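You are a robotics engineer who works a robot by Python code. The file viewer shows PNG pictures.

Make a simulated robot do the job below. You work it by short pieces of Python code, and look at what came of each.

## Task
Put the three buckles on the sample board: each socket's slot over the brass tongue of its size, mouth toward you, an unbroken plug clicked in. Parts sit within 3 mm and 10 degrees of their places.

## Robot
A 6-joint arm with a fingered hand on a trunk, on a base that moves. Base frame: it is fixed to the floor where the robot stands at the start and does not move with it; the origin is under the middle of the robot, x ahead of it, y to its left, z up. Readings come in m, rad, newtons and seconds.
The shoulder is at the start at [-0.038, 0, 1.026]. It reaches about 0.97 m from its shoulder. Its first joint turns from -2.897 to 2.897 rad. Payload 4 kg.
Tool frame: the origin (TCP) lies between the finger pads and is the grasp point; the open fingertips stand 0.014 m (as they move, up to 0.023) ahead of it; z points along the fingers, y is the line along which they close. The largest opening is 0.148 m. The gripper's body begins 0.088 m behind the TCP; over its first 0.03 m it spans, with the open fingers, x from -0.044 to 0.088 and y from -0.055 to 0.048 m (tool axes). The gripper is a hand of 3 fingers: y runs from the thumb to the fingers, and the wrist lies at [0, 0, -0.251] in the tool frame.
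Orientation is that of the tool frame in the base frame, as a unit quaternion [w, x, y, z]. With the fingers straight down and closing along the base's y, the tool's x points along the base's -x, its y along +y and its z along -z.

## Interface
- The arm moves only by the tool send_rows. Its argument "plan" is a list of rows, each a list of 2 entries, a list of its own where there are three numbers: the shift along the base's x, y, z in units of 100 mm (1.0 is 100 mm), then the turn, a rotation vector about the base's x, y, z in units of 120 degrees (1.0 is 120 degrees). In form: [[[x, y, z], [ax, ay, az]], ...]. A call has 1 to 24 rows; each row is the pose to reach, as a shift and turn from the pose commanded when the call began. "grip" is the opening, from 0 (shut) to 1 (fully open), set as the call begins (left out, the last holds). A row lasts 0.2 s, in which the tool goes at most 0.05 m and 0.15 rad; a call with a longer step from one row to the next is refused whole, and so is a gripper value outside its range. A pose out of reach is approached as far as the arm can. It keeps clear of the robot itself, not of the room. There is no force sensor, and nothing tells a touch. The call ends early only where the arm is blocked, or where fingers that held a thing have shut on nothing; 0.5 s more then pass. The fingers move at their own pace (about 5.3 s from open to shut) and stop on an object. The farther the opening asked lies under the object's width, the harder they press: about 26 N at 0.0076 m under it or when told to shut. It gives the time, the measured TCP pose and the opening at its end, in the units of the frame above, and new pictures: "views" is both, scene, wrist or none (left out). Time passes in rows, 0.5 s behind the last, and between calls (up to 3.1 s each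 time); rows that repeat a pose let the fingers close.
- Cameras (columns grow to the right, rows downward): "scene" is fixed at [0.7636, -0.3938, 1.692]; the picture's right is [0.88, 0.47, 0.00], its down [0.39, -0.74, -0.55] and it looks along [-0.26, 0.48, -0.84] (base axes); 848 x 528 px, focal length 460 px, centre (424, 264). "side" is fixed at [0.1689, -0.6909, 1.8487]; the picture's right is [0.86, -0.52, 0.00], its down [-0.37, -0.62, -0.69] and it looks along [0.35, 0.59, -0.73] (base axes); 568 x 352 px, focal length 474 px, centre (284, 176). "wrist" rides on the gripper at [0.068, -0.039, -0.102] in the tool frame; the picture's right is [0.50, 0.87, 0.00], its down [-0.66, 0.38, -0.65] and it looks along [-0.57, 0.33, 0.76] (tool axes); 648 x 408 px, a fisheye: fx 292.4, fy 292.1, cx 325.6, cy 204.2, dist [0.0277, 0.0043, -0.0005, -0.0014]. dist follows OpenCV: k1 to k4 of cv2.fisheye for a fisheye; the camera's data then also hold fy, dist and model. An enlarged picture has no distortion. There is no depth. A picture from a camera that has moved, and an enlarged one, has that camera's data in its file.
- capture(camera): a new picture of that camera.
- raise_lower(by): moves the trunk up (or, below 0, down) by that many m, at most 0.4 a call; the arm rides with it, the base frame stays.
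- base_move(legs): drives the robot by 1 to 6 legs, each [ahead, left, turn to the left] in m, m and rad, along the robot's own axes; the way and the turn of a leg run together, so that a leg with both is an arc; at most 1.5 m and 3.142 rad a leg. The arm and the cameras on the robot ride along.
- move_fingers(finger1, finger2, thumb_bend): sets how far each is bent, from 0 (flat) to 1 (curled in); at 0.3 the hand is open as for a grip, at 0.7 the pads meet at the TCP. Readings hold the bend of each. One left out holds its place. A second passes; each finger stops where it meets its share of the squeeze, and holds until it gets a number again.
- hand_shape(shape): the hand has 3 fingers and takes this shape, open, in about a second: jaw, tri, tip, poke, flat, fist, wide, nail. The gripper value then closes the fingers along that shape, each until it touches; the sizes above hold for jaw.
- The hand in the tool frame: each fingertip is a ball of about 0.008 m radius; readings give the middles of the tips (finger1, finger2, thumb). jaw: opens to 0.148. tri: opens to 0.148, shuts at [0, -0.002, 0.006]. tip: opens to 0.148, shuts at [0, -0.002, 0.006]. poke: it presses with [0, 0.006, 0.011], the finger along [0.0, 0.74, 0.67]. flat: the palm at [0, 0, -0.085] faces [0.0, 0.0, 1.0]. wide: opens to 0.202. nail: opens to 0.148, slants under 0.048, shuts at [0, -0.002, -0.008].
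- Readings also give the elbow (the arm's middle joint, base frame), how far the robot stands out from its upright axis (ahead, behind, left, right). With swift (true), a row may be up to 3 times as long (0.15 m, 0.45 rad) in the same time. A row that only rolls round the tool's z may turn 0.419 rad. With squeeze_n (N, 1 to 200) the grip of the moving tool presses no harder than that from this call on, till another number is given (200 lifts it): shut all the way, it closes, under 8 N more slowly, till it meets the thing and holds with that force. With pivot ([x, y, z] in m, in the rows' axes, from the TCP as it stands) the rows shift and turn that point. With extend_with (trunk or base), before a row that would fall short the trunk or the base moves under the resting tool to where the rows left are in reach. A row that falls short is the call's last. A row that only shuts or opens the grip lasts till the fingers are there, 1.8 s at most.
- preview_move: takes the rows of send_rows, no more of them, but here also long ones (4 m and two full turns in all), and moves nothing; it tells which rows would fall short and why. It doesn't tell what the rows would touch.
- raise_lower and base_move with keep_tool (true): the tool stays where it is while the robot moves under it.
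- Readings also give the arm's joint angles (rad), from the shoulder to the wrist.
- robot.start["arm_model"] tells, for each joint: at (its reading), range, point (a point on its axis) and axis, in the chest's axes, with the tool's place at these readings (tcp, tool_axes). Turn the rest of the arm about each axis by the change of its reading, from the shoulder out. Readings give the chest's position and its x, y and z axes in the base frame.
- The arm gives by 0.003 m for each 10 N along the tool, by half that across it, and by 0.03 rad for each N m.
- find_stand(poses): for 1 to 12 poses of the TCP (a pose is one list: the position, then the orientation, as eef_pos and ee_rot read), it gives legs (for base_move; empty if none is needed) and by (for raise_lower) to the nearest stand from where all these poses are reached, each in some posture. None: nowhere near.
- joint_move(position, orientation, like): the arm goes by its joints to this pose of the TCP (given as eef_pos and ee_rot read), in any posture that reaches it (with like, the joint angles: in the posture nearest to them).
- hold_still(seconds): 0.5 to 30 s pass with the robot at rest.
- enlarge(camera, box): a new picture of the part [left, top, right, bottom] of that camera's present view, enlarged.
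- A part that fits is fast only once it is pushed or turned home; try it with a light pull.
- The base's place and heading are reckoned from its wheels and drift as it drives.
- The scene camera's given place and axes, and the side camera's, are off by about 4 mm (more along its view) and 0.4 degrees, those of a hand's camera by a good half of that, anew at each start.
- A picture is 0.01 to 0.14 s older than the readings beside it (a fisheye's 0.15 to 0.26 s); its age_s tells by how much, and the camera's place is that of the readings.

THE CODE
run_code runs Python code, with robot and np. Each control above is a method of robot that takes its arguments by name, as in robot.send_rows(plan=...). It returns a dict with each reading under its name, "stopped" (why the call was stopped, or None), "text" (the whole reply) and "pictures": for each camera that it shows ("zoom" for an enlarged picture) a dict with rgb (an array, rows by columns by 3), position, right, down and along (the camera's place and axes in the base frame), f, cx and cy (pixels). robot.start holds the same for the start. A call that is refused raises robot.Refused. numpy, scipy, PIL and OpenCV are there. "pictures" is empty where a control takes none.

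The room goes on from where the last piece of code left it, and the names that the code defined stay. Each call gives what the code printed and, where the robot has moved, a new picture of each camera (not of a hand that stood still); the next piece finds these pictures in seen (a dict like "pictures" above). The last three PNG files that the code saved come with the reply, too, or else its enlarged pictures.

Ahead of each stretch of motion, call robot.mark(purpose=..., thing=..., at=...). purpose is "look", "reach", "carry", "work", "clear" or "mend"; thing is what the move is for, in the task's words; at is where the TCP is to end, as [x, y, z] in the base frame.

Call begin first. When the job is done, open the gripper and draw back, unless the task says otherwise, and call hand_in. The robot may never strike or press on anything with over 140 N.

Request:
begin()

```text
The code runs in /workdir/runs/start0.
t: 0.0
eef_pos: [0.3074, 0.3068, 1.0241]
ee_rot: [0.0, 0.0, 1.0, 0.0]
width: 0.1479
shape: jaw
bend: [0.3, 0.3, 0.3]
fingertips: [[0.0714, 0.0411, 0.0056], [-0.0709, 0.0412, 0.0058], [0.0002, -0.0811, 0.0056]]
joint angles: [-0.808, 0.119, 0.0, 1.728, -0.148, 1.168, -0.714]
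elbow: [0.0866, 0.0596, 1.3755]
trunk travel left (down, up): [-0.177, 0.14]
robot x, y, heading: [0.0006, -0.0011, 0.002]
stands out: [0.391, 0.313, 0.363, 0.26]
chest position: [-0.0677, -0.0007, 1.0316]
chest axes: [[0.9824, 0.0, -0.1869], [0.0, 1.0, 0.0], [0.1869, 0.0, 0.9824]]
at 0 s; pictures: scene, wrist, side
```

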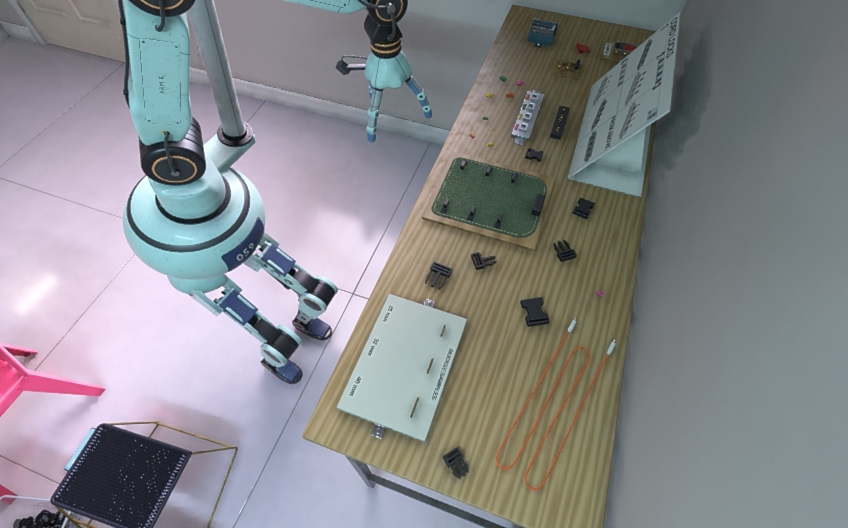

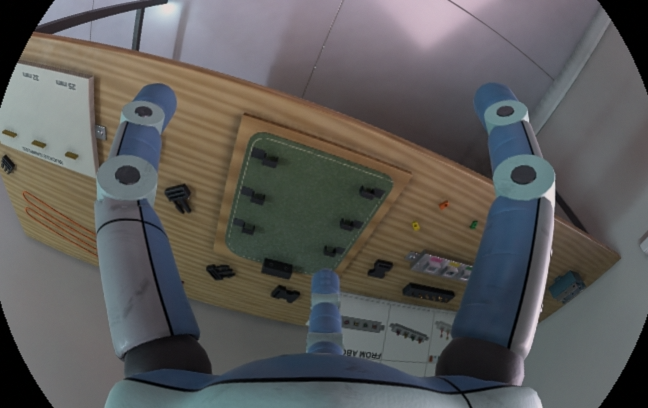

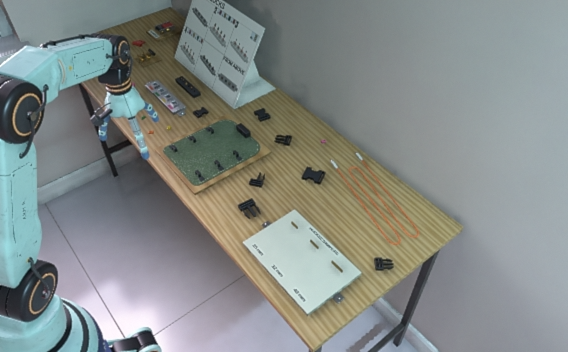

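```python
print(robot.start.keys())
print(robot.start['arm_model'])
for k,v in robot.start['pictures'].items():
    print(k,{a:b for a,b in v.items() if a!='rgb'})
r=robot.enlarge(camera='scene',box=[320,280,500,450])
print(r['text']); print({a:b for a,b in r['pictures']['zoom'].items() if a!='rgb'}, r['pictures']['zoom']['rgb'].shape)
r=robot.enlarge(camera='scene',box=[410,180,620,340])
r=robot.enlarge(camera='side',box=[220,90,420,330])
```

```text
dict_keys(['stopped', 'text', 't', 'eef_pos', 'ee_rot', 'width', 'shape', 'bend', 'fingertips', 'joint angles', 'elbow', 'trunk travel left (down, up)', 'robot x, y, heading', 'stands out', 'chest position', 'chest axes', 'pictures', 'arm_model'])
{'at': [-0.80826, 0.11938, 0.0, 1.72735, -0.14748, 1.16797, -0.71314], 'range': [[-2.86234, 2.86234], [-1.46608, 2.05949], [0.0, 0.0], [0.03491, 2.56563], [-2.86234, 2.86234], [-2.00713, 2.00713], [-3.00197, 3.00197]], 'point': [[0.03, 0.0, -0.1675], [0.03, 0.0, 0.0], [0.0392, 0.0097, 0.1115], [0.0869, 0.0596, 0.3672], [0.1676, 0.144, 0.3736], [0.3238, 0.3075, 0.3096], [0.3368, 0.3075, 0.2408]], 'axis': [[0.0, 0.0, -1.0], [-0.7231, 0.6908, 0.0], [0.0, 0.0, 0.0], [-0.7231, 0.6908, 0.0], [0.6646, 0.6957, -0.2726], [-0.7429, 0.6543, -0.1414], [0.187, -0.0001, -0.9824]], 'slides': [False, False, False, False, False, False, False], 'tcp': [0.3706, 0.3075, 0.0633], 'tool_axes': [[-0.9824, 0.0002, -0.187], [0.0002, 1.0, 0.0], [0.187, -0.0001, -0.9824]]}
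scene {'position': array([ 0.7636, -0.3938,  1.692 ]), 'right': array([0.8819, 0.4715, 0.    ]), 'down': array([ 0.3946, -0.7379, -0.5476]), 'along': array([-0.2582,  0.4829, -0.8368]), 'f': 459.5, 'cx': 424.0, 'cy': 264.0, 'age_s': 0.1}
wrist {'position': array([0.2404, 0.2683, 1.1264]), 'right': array([-0.4999,  0.8661, -0.001 ]), 'down': array([0.6554, 0.3791, 0.6533]), 'along': array([ 0.5662,  0.3259, -0.7572]), 'f': 292.4, 'cx': 325.6, 'cy': 204.2, 'fy': 292.1, 'dist': array([ 0.0277,  0.0043, -0.0005, -0.0014]), 'model': 'fisheye', 'age_s': 0.221}
side {'position': array([ 0.1689, -0.6909,  1.8487]), 'right': array([ 0.8572, -0.515 ,  0.    ]), 'down': array([-0.3747, -0.6237, -0.686 ]), 'along': array([ 0.3533,  0.5881, -0.7276]), 'f': 473.6, 'cx': 284.0, 'cy': 176.0, 'age_s': 0.05}
3.11 times; it has an f, cx and cy of its own
{'position': array([ 0.7636, -0.3938,  1.692 ]), 'right': array([0.8819, 0.4715, 0.    ]), 'down': array([ 0.3946, -0.7379, -0.5476]), 'along': array([-0.2582,  0.4829, -0.8368]), 'f': 1427.1, 'cx': 467.5, 'cy': -49.7, 'age_s': 0.1} (528, 848, 3)
at 0 s; pictures: 002_zoom.png, 003_zoom.png, 004_zoom.png
```

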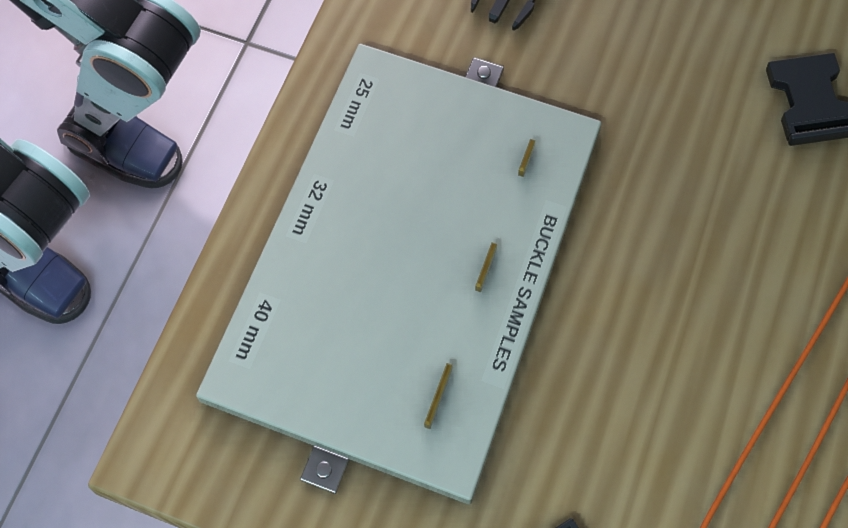

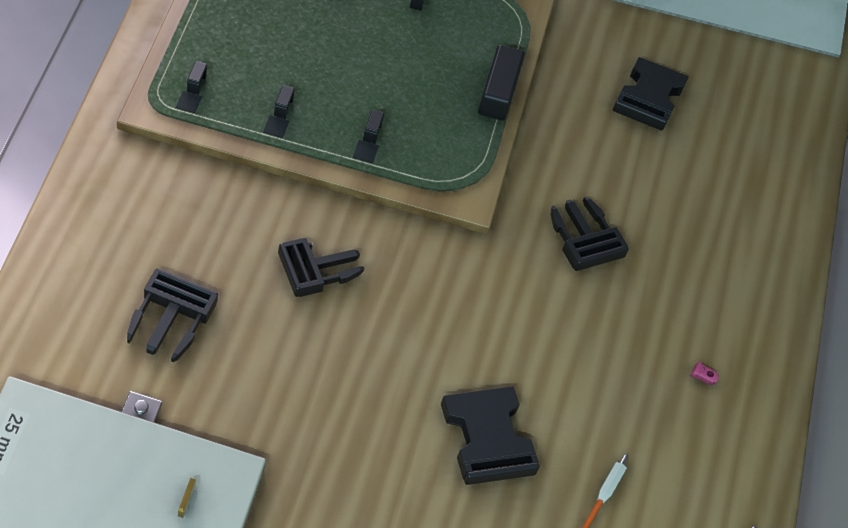

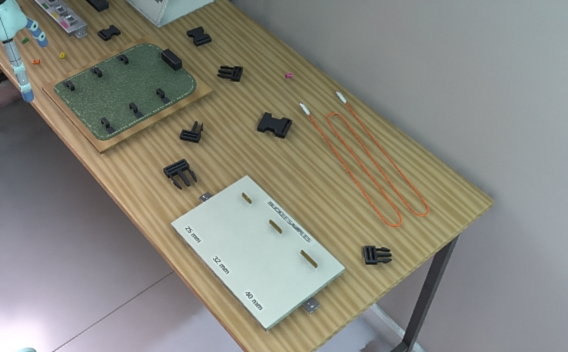

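```python
from PIL import Image, ImageDraw
import cv2
Z={}
def zoom(cam,c,hw=None,name=None):
    if cam=='scene': w,h=848/6,528/6
    elif cam=='side': w,h=568/6,352/6
    else: w,h=648/4,408/4
    if hw: w,h=hw
    r=robot.enlarge(camera=cam,box=[int(round(c[0]-w/2)),int(round(c[1]-h/2)),int(round(c[0]+w/2)),int(round(c[1]+h/2))])
    p=r['pictures']['zoom']
    if name: Z[name]=p
    return p
sc={'P40':(439,275),'Pb':(483,260),'Pa':(565,250),'S40':(535,311),'Sa':(583,208),'Sb':(535,155),'Pc':(456,461),'T25':(442,331),'T32':(429,366),'T40':(414,407)}
sd={'P40':(249,208),'Pb':(257,181),'Pa':(283,140),'S40':(314,175),'Sa':(262,115),'Sb':(200,112),'Pc':(384,264),'T25':(294,226),'T32':(314,245),'T40':(337,267)}
for k in sc:
    zoom('scene',sc[k],name='sc'+k); zoom('side',sd[k],name='sd'+k)
def mont(keys,fn,crop=None,cols=3,scale=1):
    ims=[]
    for k in keys:
        im=Z[k]['rgb']
        if crop:
            h,w=im.shape[:2]
            im=im[h//2-crop:h//2+crop,w//2-crop:w//2+crop]
        im=np.clip((im/255.)**0.7*255,0,255).astype(np.uint8)
        im=cv2.resize(im,None,fx=scale,fy=scale,interpolation=cv2.INTER_CUBIC)
        im=im.copy();cv2.putText(im,k,(5,20),0,0.6,(255,255,0),2)
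        ims.append(im)
    while len(ims)%cols: ims.append(np.zeros_like(ims[0]))
    M=np.vstack([np.hstack(ims[i:i+cols]) for i in range(0,len(ims),cols)])
    Image.fromarray(M).save(fn)
mont(['sc'+k for k in ['P40','Pb','Pa','Pc']],'a.png',crop=130,cols=2,scale=2)
mont(['sc'+k for k in ['S40','Sa','Sb','T25']],'b.png',crop=130,cols=2,scale=2)
mont(['sd'+k for k in ['P40','Pb','Pa','Pc','S40','Sa','Sb','T25','T40']],'c.png',crop=100,cols=3,scale=2)
print({k:(v['f'],v['cx'],v['cy'],v['rgb'].shape) for k,v in Z.items()})
```

```text
{'scP40': (2744.0, 334.4, 198.3, (528, 848, 3)), 'sdP40': (2862.0, 495.5, -17.4, (352, 568, 3)), 'scPb': (2744.0, 71.7, 287.9, (528, 848, 3)), 'sdPb': (2862.0, 447.1, 145.8, (352, 568, 3)), 'scPa': (2744.0, -418.0, 347.6, (528, 848, 3)), 'sdPa': (2862.0, 290.0, 393.5, (352, 568, 3)), 'scS40': (2744.0, -238.9, -16.7, (528, 848, 3)), 'sdS40': (2862.0, 102.7, 182.0, (352, 568, 3)), 'scSa': (2744.0, -525.5, 598.4, (528, 848, 3)), 'sdSa': (2862.0, 416.9, 544.6, (352, 568, 3)), 'scSb': (2744.0, -238.9, 914.9, (528, 848, 3)), 'sdSb': (2862.0, 791.6, 562.7, (352, 568, 3)), 'scPc': (2744.0, 232.9, -912.5, (528, 848, 3)), 'sdPc': (2862.0, -320.3, -355.7, (352, 568, 3)), 'scT25': (2744.0, 316.5, -136.1, (528, 848, 3)), 'sdT25': (2862.0, 223.6, -126.1, (352, 568, 3)), 'scT32': (2744.0, 394.1, -345.1, (528, 848, 3)), 'sdT32': (2862.0, 102.7, -240.9, (352, 568, 3)), 'scT40': (2744.0, 483.7, -590.0, (528, 848, 3)), 'sdT40': (2862.0, -36.3, -373.9, (352, 568, 3))}
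at 0 s; pictures: a.png, b.png, c.png
```

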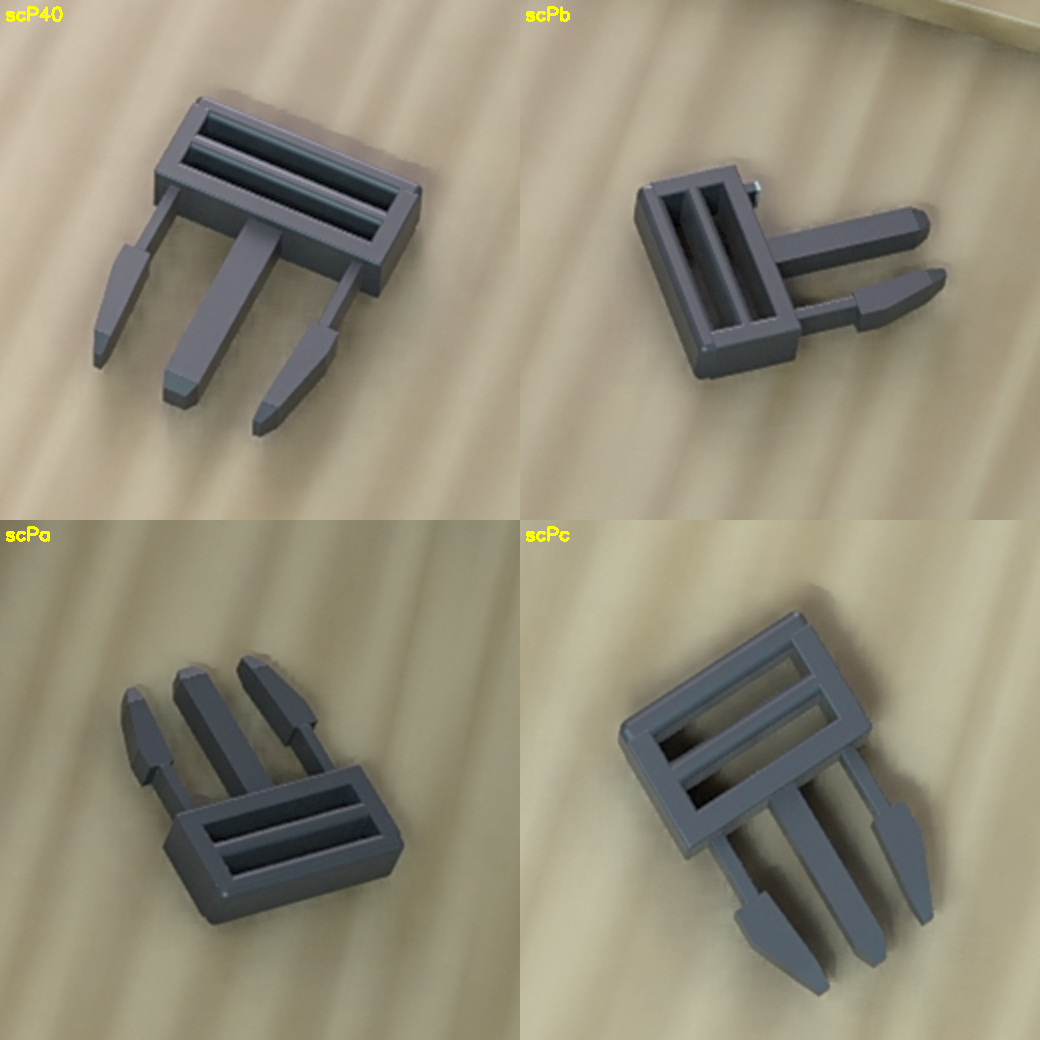

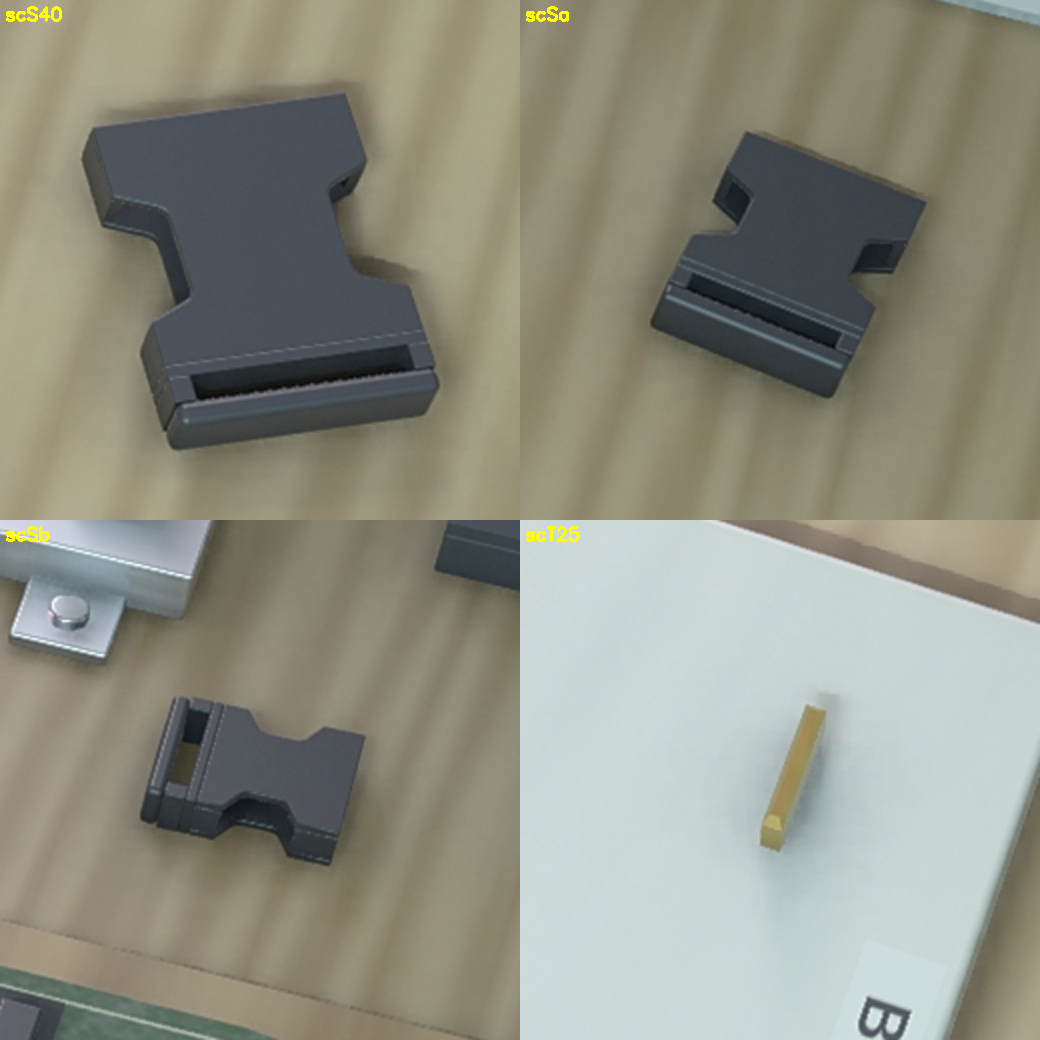

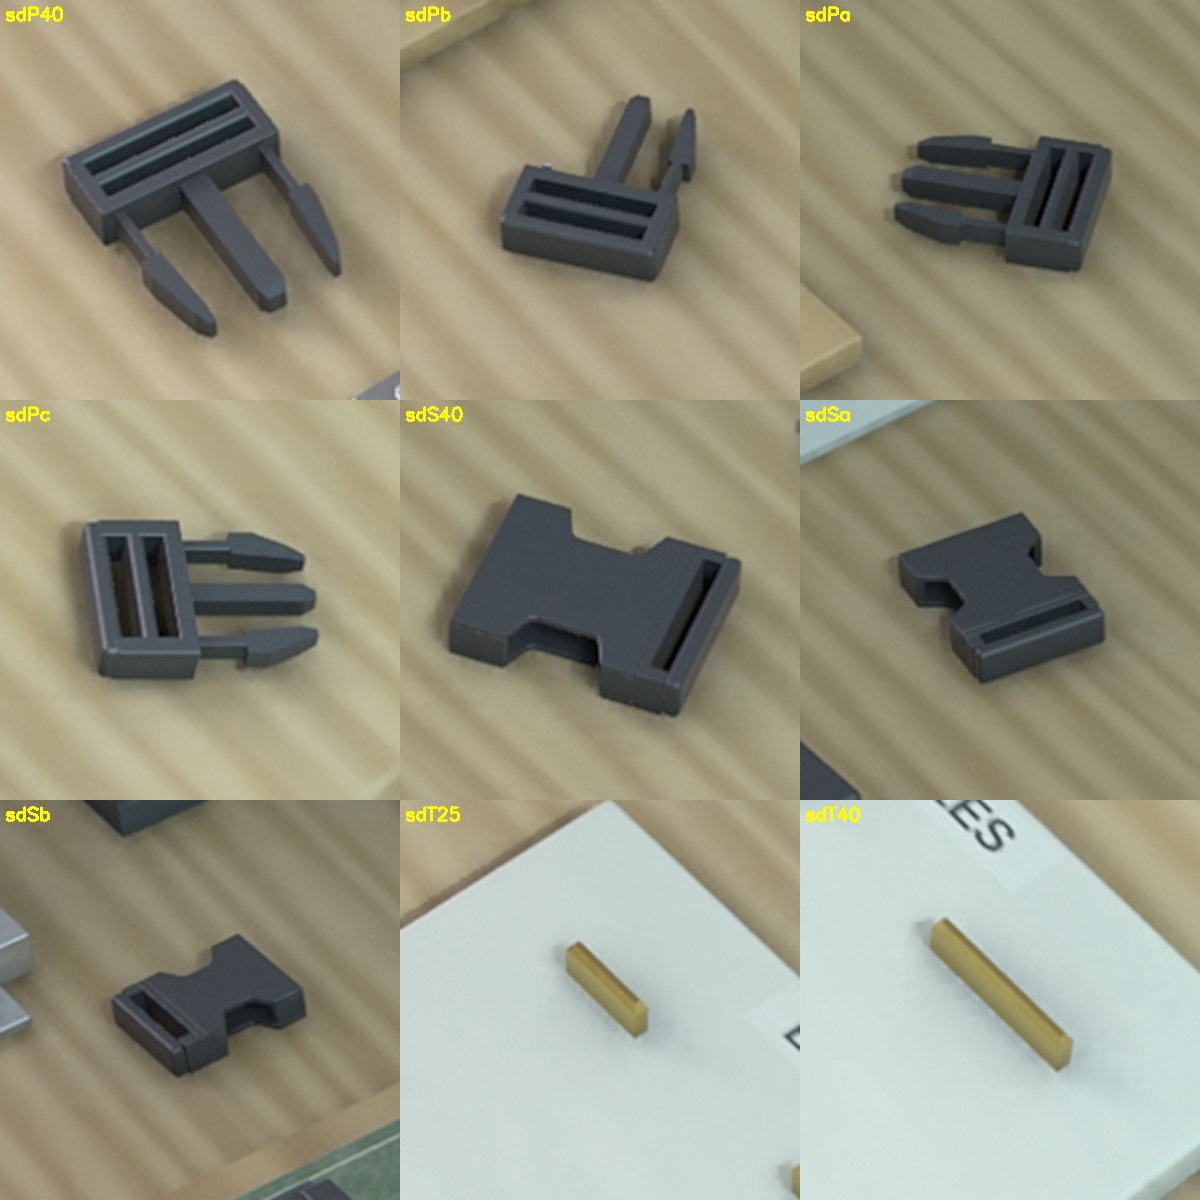

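```python
sc2={'B1':(390,295),'B2':(466,319),'B3':(425,441),'B4':(338,408)}
sd2={'B1':(243,243),'B2':(295,210),'B3':(361,273),'B4':(309,313)}
for k in sc2:
    zoom('scene',sc2[k],name='sc'+k); zoom('side',sd2[k],name='sd'+k)
mont(['sc'+k for k in ['B1','B2','B3','B4']],'a.png',crop=130,cols=2,scale=2)
mont(['sd'+k for k in ['B1','B2','B3','B4','T32']],'b.png',crop=100,cols=3,scale=2)
mont(['sc'+k for k in ['T32','T40']],'c.png',crop=130,cols=2,scale=2)
def ray(p,u,v):
    if p.get('model')=='fisheye':
        K=np.array([[p['f'],0,p['cx']],[0,p['fy'],p['cy']],[0,0,1]])
        x,y=cv2.fisheye.undistortPoints(np.array([[[u,v]]],float),K,np.array(p['dist']))[0,0]
    else: x,y=(u-p['cx'])/p['f'],(v-p['cy'])/p['f']
    d=p['along']+x*p['right']+y*p['down']
    return p['position'],d/np.linalg.norm(d)
def tri(rs):
    A=np.zeros((3,3));b=np.zeros(3)
    for o,d in rs:
        M=np.eye(3)-np.outer(d,d);A+=M;b+=M@o
    X=np.linalg.solve(A,b)
    return X,[np.linalg.norm(np.cross(X-o,d)) for o,d in rs]
def onz(r,z):
    o,d=r;return o+d*(z-o[2])/d[2]
def rs(k,x,y): return ray(Z['sc'+k],294+(x%520)/2,134+(y%520)/2)
def rd(k,x,y): return ray(Z['sd'+k],184+(x%400)/2,76+(y%400)/2)
np.set_printoptions(precision=4,suppress=True)
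for k,a,b in [('S40',(95,128),(450,621)),('S40',(346,94),(518,494)),('Sa',(747,131),(899,555)),('Sa',(926,203),(1022,513)),('Sb',(365,737),(238,934)),('T25',(771,849),(642,1035)),('P40',(156,171),(104,214)),('P40',(380,264),(278,130)),('Pc',(871,724),(179,521)),('Pc',(689,849),(197,652))]:
    print(k,*tri([rs(k,*a),rd(k,*b)]))
```

```text
S40 [0.7235 0.1343 0.7978] [np.float64(0.0049212430333545375), np.float64(0.004921243033354447)]
S40 [0.7619 0.162  0.7993] [np.float64(0.004914315952941374), np.float64(0.004914315952941532)]
Sa [0.7459 0.4796 0.8043] [np.float64(0.004572518347070505), np.float64(0.004572518347070574)]
Sa [0.7854 0.4773 0.805 ] [np.float64(0.004543682037282832), np.float64(0.004543682037282941)]
Sb [0.6065 0.5954 0.803 ] [np.float64(0.004061954933540761), np.float64(0.0040619549335407555)]
T25 [ 0.6077 -0.0265  0.7965] [np.float64(0.0046647833404522745), np.float64(0.004664783340452294)]
P40 [0.5067 0.116  0.7969] [np.float64(0.004402846370930015), np.float64(0.004402846370929963)]
P40 [0.5544 0.1173 0.7973] [np.float64(0.004382157920509533), np.float64(0.004382157920509399)]
Pc [ 0.7514 -0.2175  0.7906] [np.float64(0.005531025493320853), np.float64(0.005531025493320654)]
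Pc [ 0.7343 -0.2457  0.7892] [np.float64(0.004809022282370954), np.float64(0.004809022282370849)]
at 0 s; pictures: a.png, b.png, c.png
```

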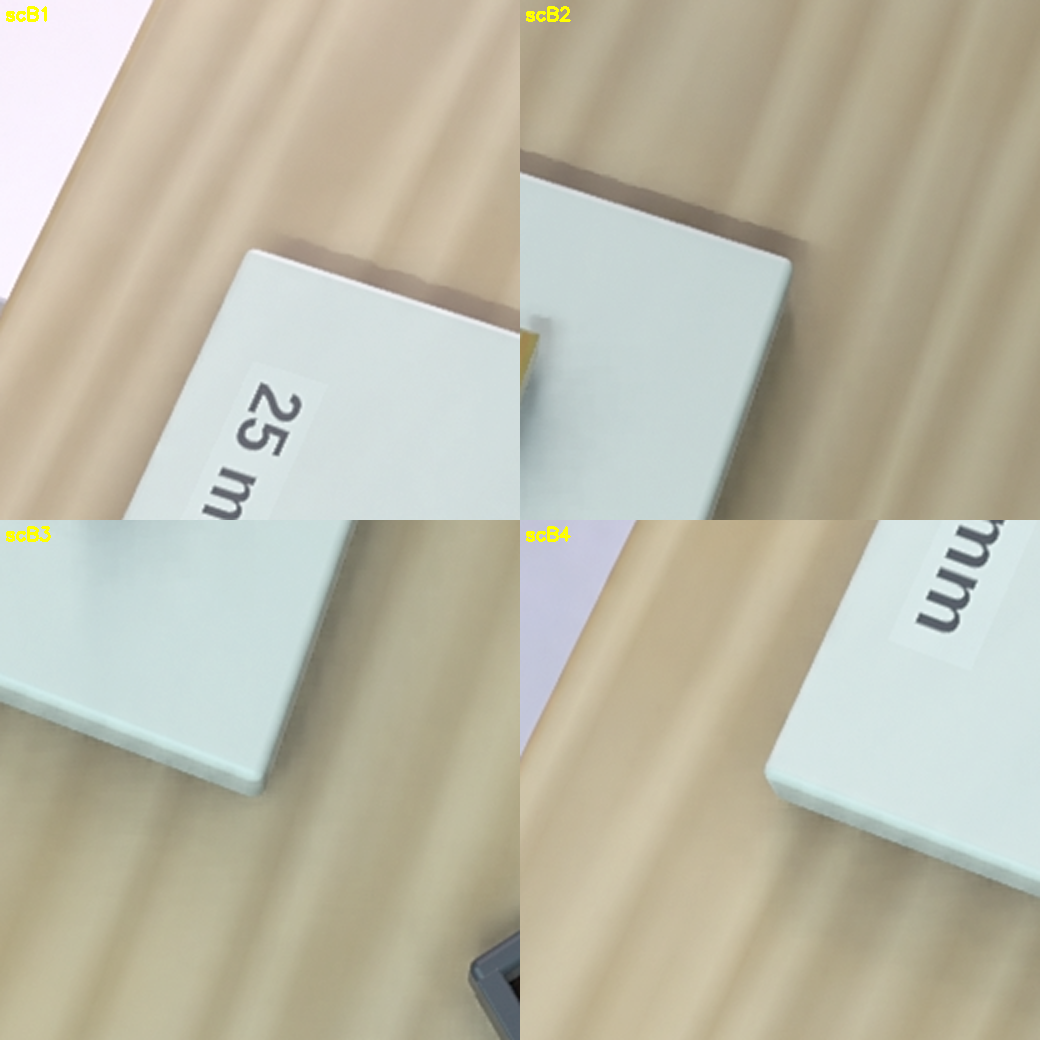

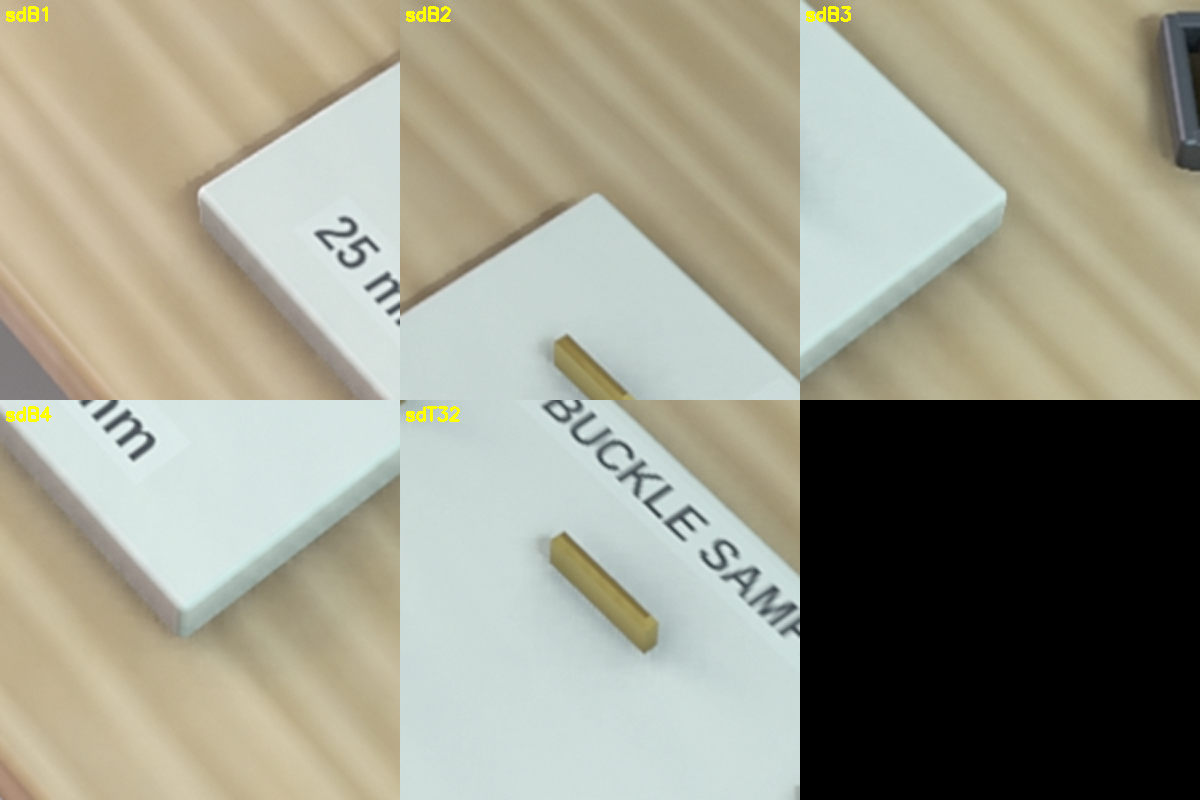

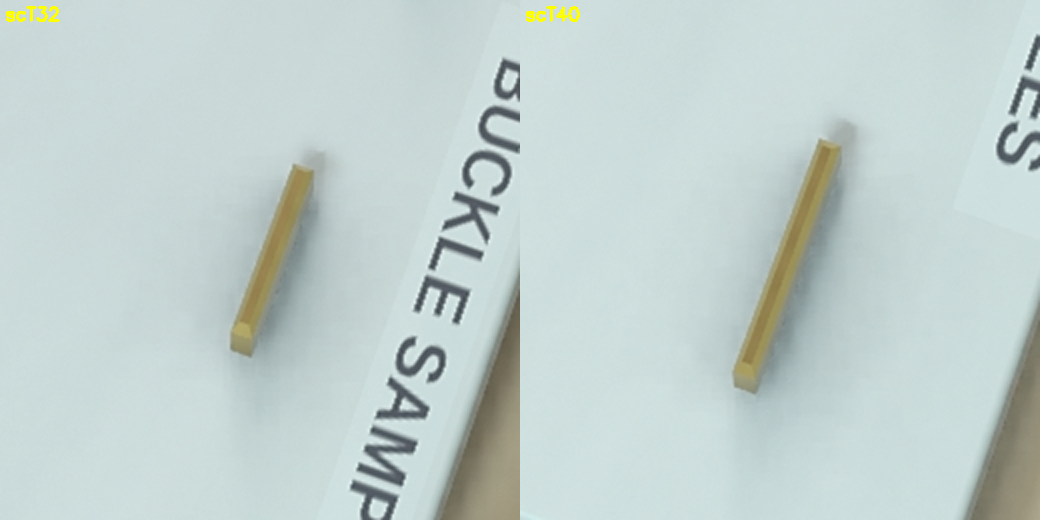

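```python
p=zoom('scene',(392,108),name='scH0'); Image.fromarray(p['rgb']).save('a.png')
p=zoom('side',(124,132),name='sdH0'); Image.fromarray(p['rgb']).resize((1136,704),Image.BICUBIC).save('b.png')
r=robot.capture(camera='wrist'); W0=r['pictures']['wrist']; Image.fromarray(W0['rgb']).resize((1296,816),Image.BICUBIC).save('c.png')
print(r['text'])
```

```text
taken
at 0 s; pictures: a.png, b.png, c.png
```

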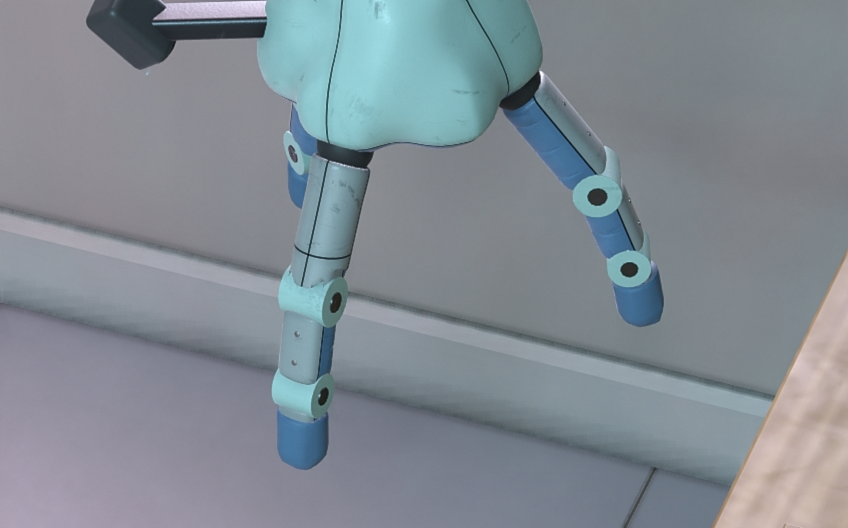

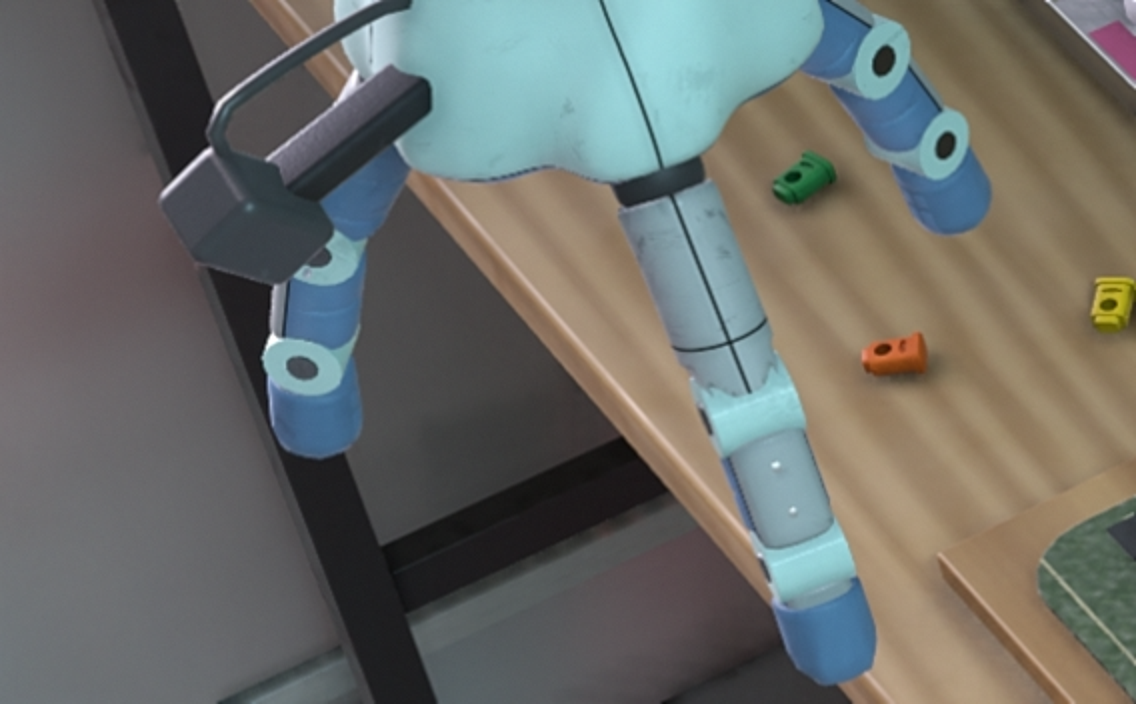

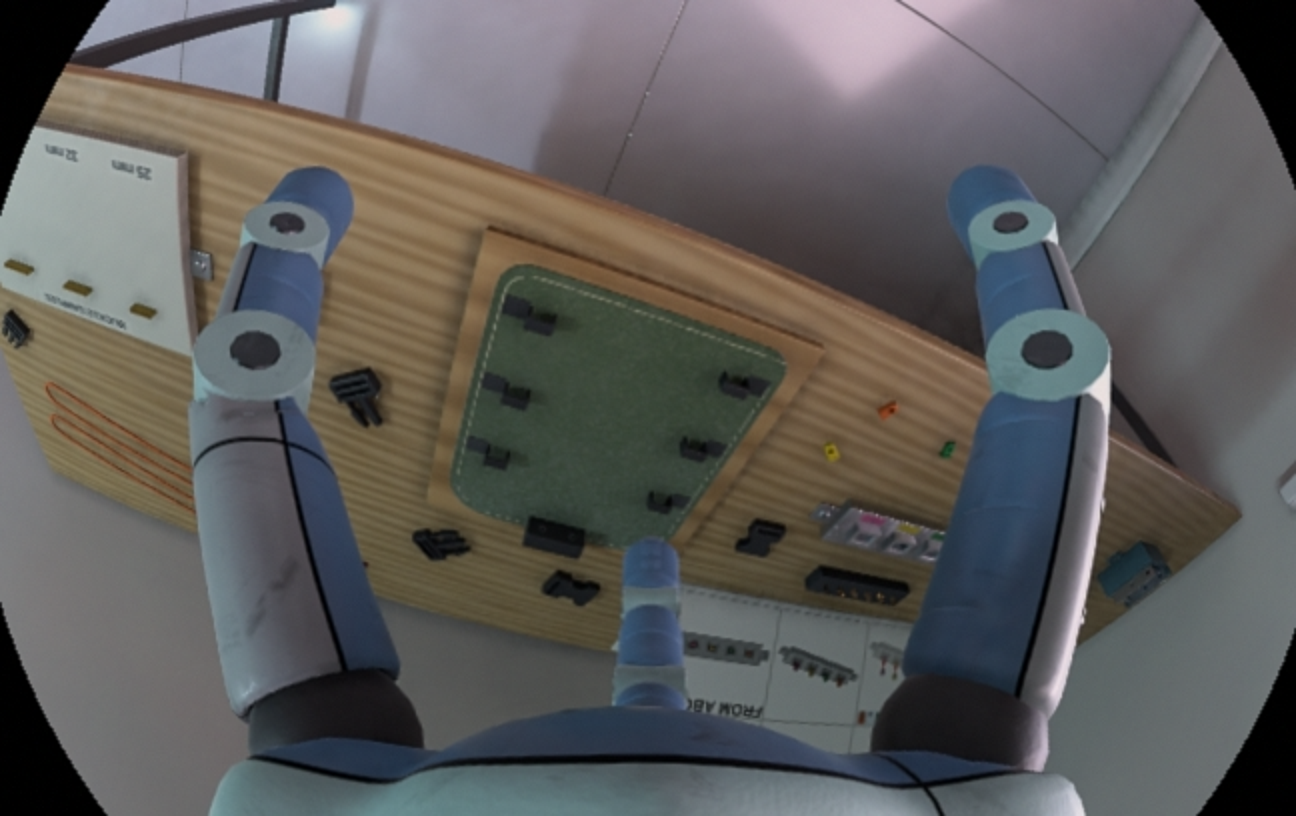

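```python
w0={'M1':(244,116),'M2':(410,174),'B1':(92,78),'Or':(430,215),'M3':(215,250),'T25':(60,150),'Sb':(380,270),'Sa':(285,292),'Pa':(220,272)}
for k in w0: zoom('wrist',w0[k],hw=(108,68),name='w0'+k)
print({k:v for k,v in Z['w0M1'].items() if k!='rgb'},Z['w0M1']['rgb'].shape)
mont(['w0'+k for k in w0],'a.png',crop=200,cols=3,scale=1)
sc3={'M1':(424,217),'M2':(455,152),'M3':(535,248),'Or':(481,140),'Tc':(304,437),'Tf':(513,10)}
sd3={'M1':(193,191),'M2':(156,149),'M3':(270,151),'Or':(161,130),'Tc':(313,340),'Tf':(300,30)}
for k in ['M1','M2','M3','Or']:
    zoom('scene',sc3[k],name='sc'+k); zoom('side',sd3[k],name='sd'+k)
mont(['sc'+k for k in ['M1','M2','M3','Or']],'b.png',crop=130,cols=2,scale=2)
mont(['sd'+k for k in ['M1','M2','M3','Or']],'c.png',crop=100,cols=2,scale=2)
```

```text
{'position': array([0.2404, 0.2683, 1.1264]), 'right': array([-0.4999,  0.8661, -0.001 ]), 'down': array([0.6554, 0.3791, 0.6533]), 'along': array([ 0.5662,  0.3259, -0.7572]), 'f': 1499.9, 'cx': 791.3, 'cy': 821.7, 'age_s': 0.221} (648, 648, 3)
at 0 s; pictures: a.png, b.png, c.png
```

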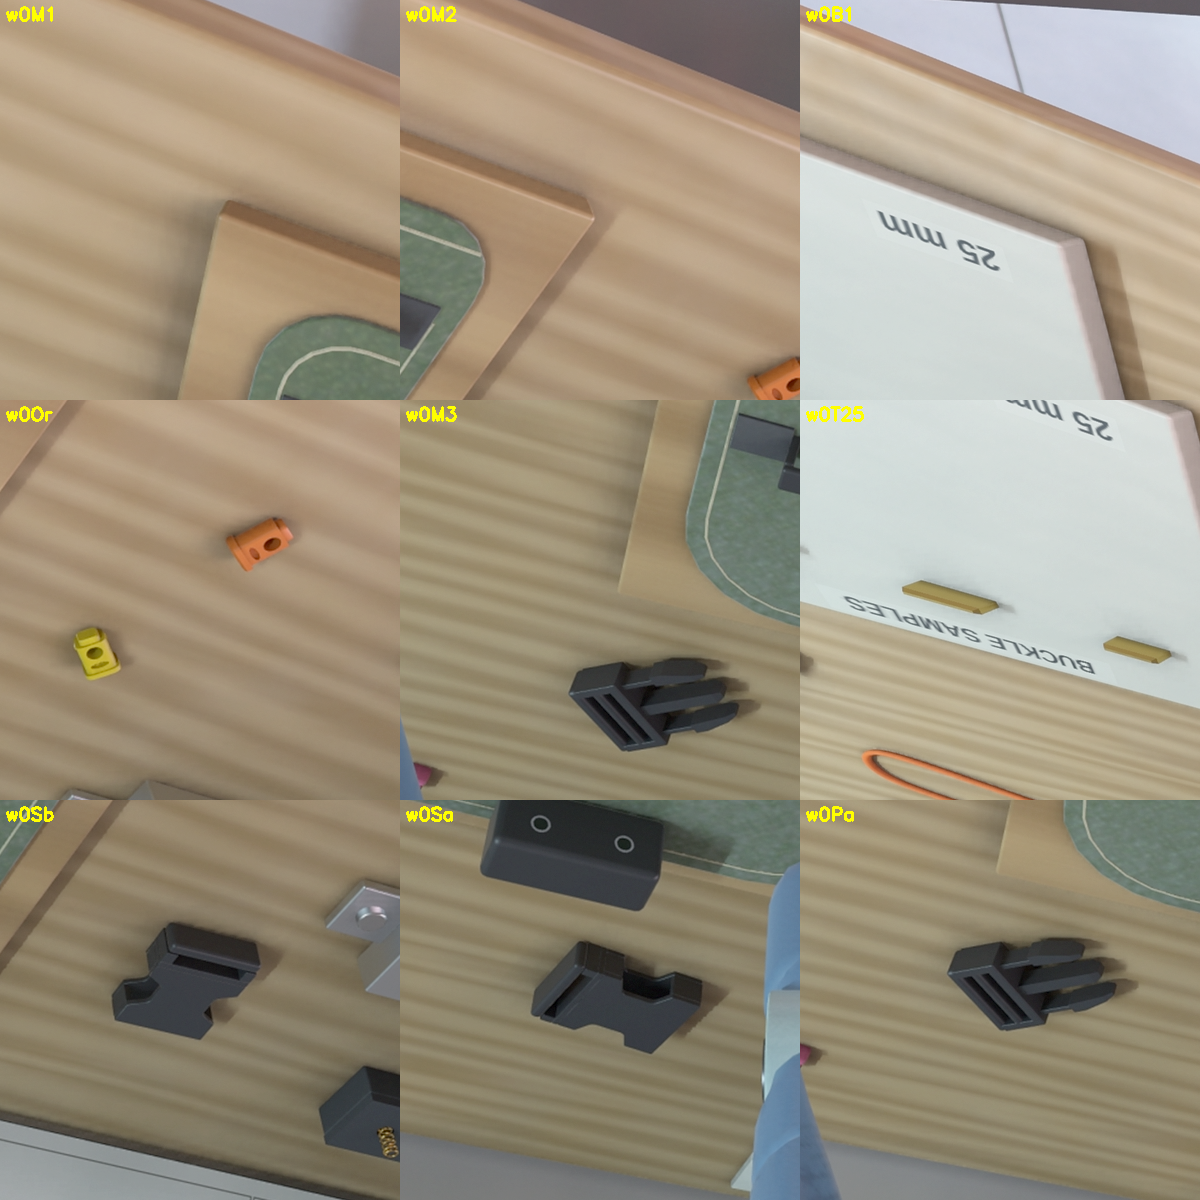

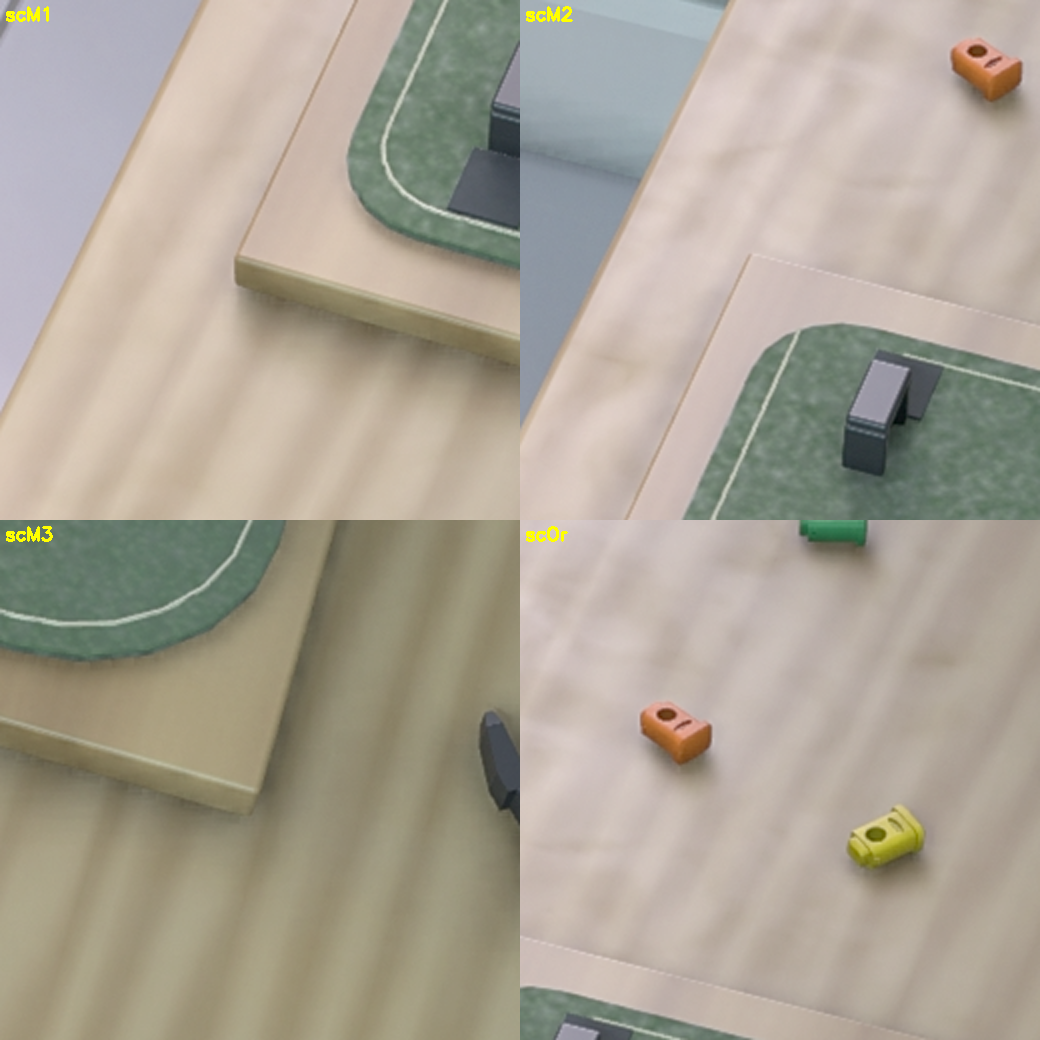

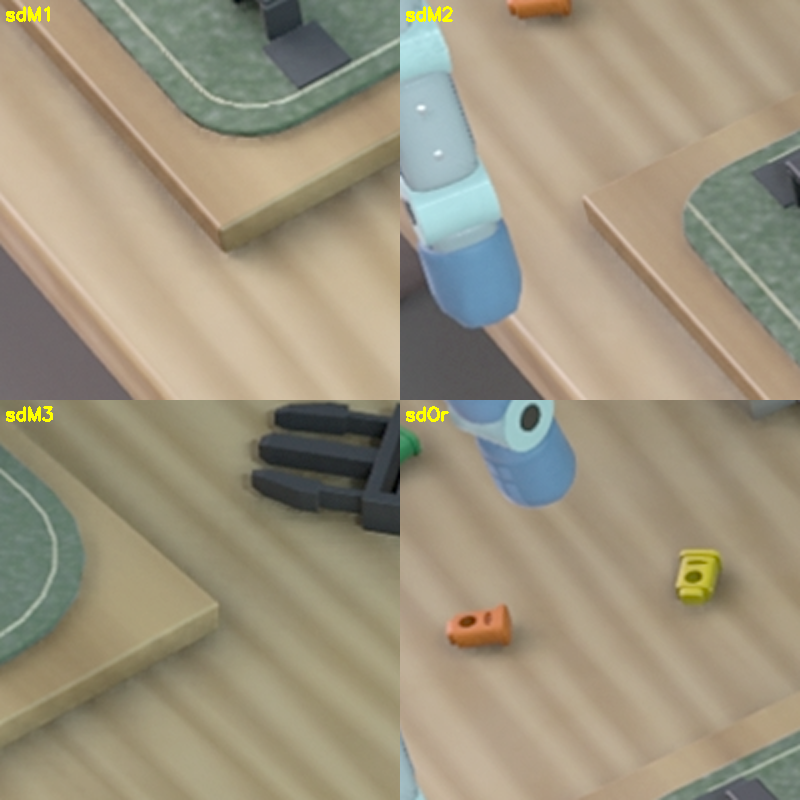

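```python
from scipy.spatial.transform import Rotation as Rot
from scipy.optimize import least_squares
def q2R(q): return Rot.from_quat([q[1],q[2],q[3],q[0]]).as_matrix()
def R2q(R):
    q=Rot.from_matrix(R).as_quat(); return [float(q[3]),float(q[0]),float(q[1]),float(q[2])]
CAL={'sc':np.zeros(6),'sd':np.zeros(6),'w':np.zeros(6)}
def ctype(k): return 'w' if k[0]=='w' else k[:2]
def campose(k,cal=None):
    p=Z[k]; c=(cal or CAL)[ctype(k)]
    if '_R' not in p:
        U,_,Vt=np.linalg.svd(np.c_[p['right'],p['down'],p['along']]); p['_R']=U@Vt
    R=p['_R']
    return p['position']+R@c[:3], R@Rot.from_rotvec(c[3:]).as_matrix()
def proj(k,X,cal=None):
    o,R=campose(k,cal); p=Z[k]
    Y=(np.atleast_2d(X)-o)@R
    if p.get('model')=='fisheye':
        r=np.hypot(Y[:,0],Y[:,1]); th=np.arctan2(r,Y[:,2]); d=p['dist']
        td=th*(1+d[0]*th**2+d[1]*th**4+d[2]*th**6+d[3]*th**8)
        uv=np.c_[p['f']*td*Y[:,0]/r+p['cx'],p['fy']*td*Y[:,1]/r+p['cy']]
    else: uv=np.c_[p['f']*Y[:,0]/Y[:,2]+p['cx'],p['f']*Y[:,1]/Y[:,2]+p['cy']]
    return uv[0] if np.ndim(X)==1 else uv
def cray(k,u,v):
    o,R=campose(k); p=dict(Z[k]); p.update(position=o,right=R[:,0],down=R[:,1],along=R[:,2]); return ray(p,u,v)
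OBS=[]
def osc(n,k,x,y,s=1): OBS.append((n,'sc'+k,294+(x%520)/2,134+(y%520)/2,s))
def osd(n,k,x,y,s=1): OBS.append((n,'sd'+k,184+(x%400)/2,76+(y%400)/2,s))
def ow(n,k,x,y,s=1.5): OBS.append((n,k,124+(x%400),124+(y%400),s))
osc('M1','M1',237,257);osd('M1','M1',223,231);ow('M1','w0M1',222,214)
osc('M2','M2',750,254);osd('M2','M2',585,199);ow('M2','w0M2',594,217)
osc('M3','M3',256,793);osd('M3','M3',217,605);ow('M3','w0M3',618,592)
osc('Or','Or',666,714);osd('Or','Or',468,621);ow('Or','w0Or',272,544)
osc('Ye','Or',876,834);osd('Ye','Or',694,577);ow('Ye','w0Or',95,653)
osc('B1','B1',250,249);osd('B1','B1',199,190);ow('B1','w0B1',1063,248,3)
osc('B2','B2',792,261);osd('B2','B2',597,192)
osc('B3','B3',261,780);osd('B3','B3',1007,194)
osc('B4','B4',765,773);osd('B4','B4',182,611)
osc('Sa1','Sa',747,131);osd('Sa1','Sa',899,555);ow('Sa1','w0Sa',698,1007)
osc('Sa2','Sa',926,203);osd('Sa2','Sa',1022,513);ow('Sa2','w0Sa',652,1053)
osc('Sb1','Sb',365,737);osd('Sb1','Sb',238,934);ow('Sb1','w0Sb',202,1039)
osc('Sb2','Sb',336,837);osd('Sb2','Sb',303,991);ow('Sb2','w0Sb',114,1019)
osc('S401','S40',95,128);osd('S401','S40',450,621)
osc('S402','S40',346,94);osd('S402','S40',518,494)
osc('P401','P40',156,171);osd('P401','P40',104,214)
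osc('P402','P40',380,264);osd('P402','P40',278,130)
osc('Pc1','Pc',871,724);osd('Pc1','Pc',179,521)
osc('Pc2','Pc',689,849);osd('Pc2','Pc',197,652)
KN={}
s=robot.start; R0=q2R(s['ee_rot']); 
for i,n in enumerate(['f1_0','f2_0','th_0']): KN[n]=np.array(s['eef_pos'])+R0@np.array(s['fingertips'][i])
print([ (n,proj('scH0',KN[n]),2*proj('sdH0',KN[n])) for n in KN])
Z['w0']=W0
print([2*proj('w0',KN[n]) for n in KN])
OBS+= [('th_0','scH0',303,446,3),('f2_0','scH0',641,304,3),('th_0','sdH0',830/2,640/2,3),('f2_0','sdH0',947/2,191/2,3),('f1_0','sdH0',317/2,414/2,3)]
GROUPS=[(['M1','M2','M3'],.0002),(['B1','B2','B3','B4'],.0002),(['Sa1','Sa2','Sb1','Sb2','S401','S402','P401','P402','Pc1','Pc2'],.0008),(['Or','Ye'],.0005)]
PT={}
def BA(verbose=True):
    names=sorted({o[0] for o in OBS}-set(KN))
    for n in names:
        if n not in PT: PT[n]=tri([cray(o[1],o[2],o[3]) for o in OBS if o[0]==n])[0]
    x0=np.r_[CAL['sc'],CAL['sd'],CAL['w'],np.concatenate([PT[n] for n in names])]
    sg=np.r_[[.003,.003,.005],[.005]*3,[.003,.003,.005],[.005]*3,[.0016,.0016,.0025],[.003]*3]
    def f(x):
        cal={'sc':x[:6],'sd':x[6:12],'w':x[12:18]}
        P={n:x[18+3*i:21+3*i] for i,n in enumerate(names)};P.update(KN)
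        r=[(proj(k,P[n],cal)-[u,v])/s for n,k,u,v,s in OBS]
        for g,s in GROUPS:
            z=np.array([P[n][2] for n in g]); r.append((z-z.mean())/s)
        r.append(x[:18]/sg)
        return np.concatenate(r)
    S=least_squares(f,x0,x_scale=1e-3,loss='soft_l1',f_scale=2)
    x=S.x; CAL.update({'sc':x[:6],'sd':x[6:12],'w':x[12:18]})
    sd_=np.sqrt(np.diag(np.linalg.inv(S.jac.T@S.jac)))
    for i,n in enumerate(names):
        PT[n]=x[18+3*i:21+3*i]
        if verbose: print(n,PT[n],sd_[18+3*i:21+3*i])
    print(CAL,sd_[:18])
    r=f(x)
    print('big:',[(o[0],o[1],np.round(r[2*i:2*i+2]*o[4],1)) for i,o in enumerate(OBS) if np.abs(r[2*i:2*i+2]).max()>1.3])
BA()
```

```text
[('f1_0', array([315.3923, 192.6718]), array([295.1931, 405.5281])), ('f2_0', array([641.9247, 307.7378]), array([922.9886, 187.8323])), ('th_0', array([306.2009, 444.4679]), array([804.0522, 624.6752]))]
[array([990.7352, 202.7627]), array([651.819, 562.121]), array([316.8242, 204.4208])]
B1 [0.4564 0.016  0.7921] [0.001  0.0013 0.0017]
B2 [0.6369 0.0415 0.7922] [0.0013 0.0014 0.0017]
B3 [ 0.6746 -0.2244  0.7921] [0.0016 0.0018 0.0017]
B4 [ 0.4935 -0.2499  0.7921] [0.0013 0.0018 0.0017]
M1 [0.4156 0.2483 0.7889] [0.0008 0.0013 0.0016]
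M2 [0.381  0.4937 0.789 ] [0.0008 0.0018 0.0016]
M3 [0.7008 0.2878 0.7889] [0.0014 0.0016 0.0016]
Or [0.3976 0.5844 0.7868] [0.0009 0.0022 0.0018]
P401 [0.505  0.1221 0.7914] [0.001  0.0013 0.0018]
P402 [0.553  0.1236 0.7914] [0.0011 0.0014 0.0018]
Pc1 [ 0.7497 -0.2148  0.7909] [0.0017 0.0018 0.0018]
Pc2 [ 0.7327 -0.2436  0.7906] [0.0017 0.0019 0.0018]
S401 [0.7233 0.1415 0.791 ] [0.0015 0.0015 0.0018]
S402 [0.7622 0.1703 0.7911] [0.0016 0.0016 0.0018]
Sa1 [0.7474 0.4954 0.7915] [0.0016 0.002  0.0018]
Sa2 [0.7875 0.4945 0.791 ] [0.0017 0.0021 0.0018]
Sb1 [0.606  0.6129 0.7904] [0.0013 0.0022 0.0018]
Sb2 [0.6114 0.5785 0.7907] [0.0013 0.0021 0.0017]
Ye [0.4589 0.5701 0.7867] [0.001  0.0021 0.0018]
{'sc': array([-0.0013, -0.0004, -0.0011, -0.0022,  0.0016,  0.0022]), 'sd': array([-0.0009, -0.0019,  0.0042,  0.001 , -0.0044, -0.001 ]), 'w': array([-0.0002,  0.    , -0.0016,  0.0018, -0.0005, -0.0012])} [0.0021 0.0018 0.0031 0.0016 0.002  0.0019 0.0022 0.0019 0.0037 0.0015
 0.0017 0.0018 0.0013 0.001  0.0012 0.0018 0.0022 0.0018]
big: [('Pc2', 'sdPc', array([1.4, 0.1])), ('th_0', 'scH0', array([ 0.9, -5.5])), ('f2_0', 'sdH0', array([1.4, 4.1]))]
at 0 s; pictures: none, as the robot has not moved
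```

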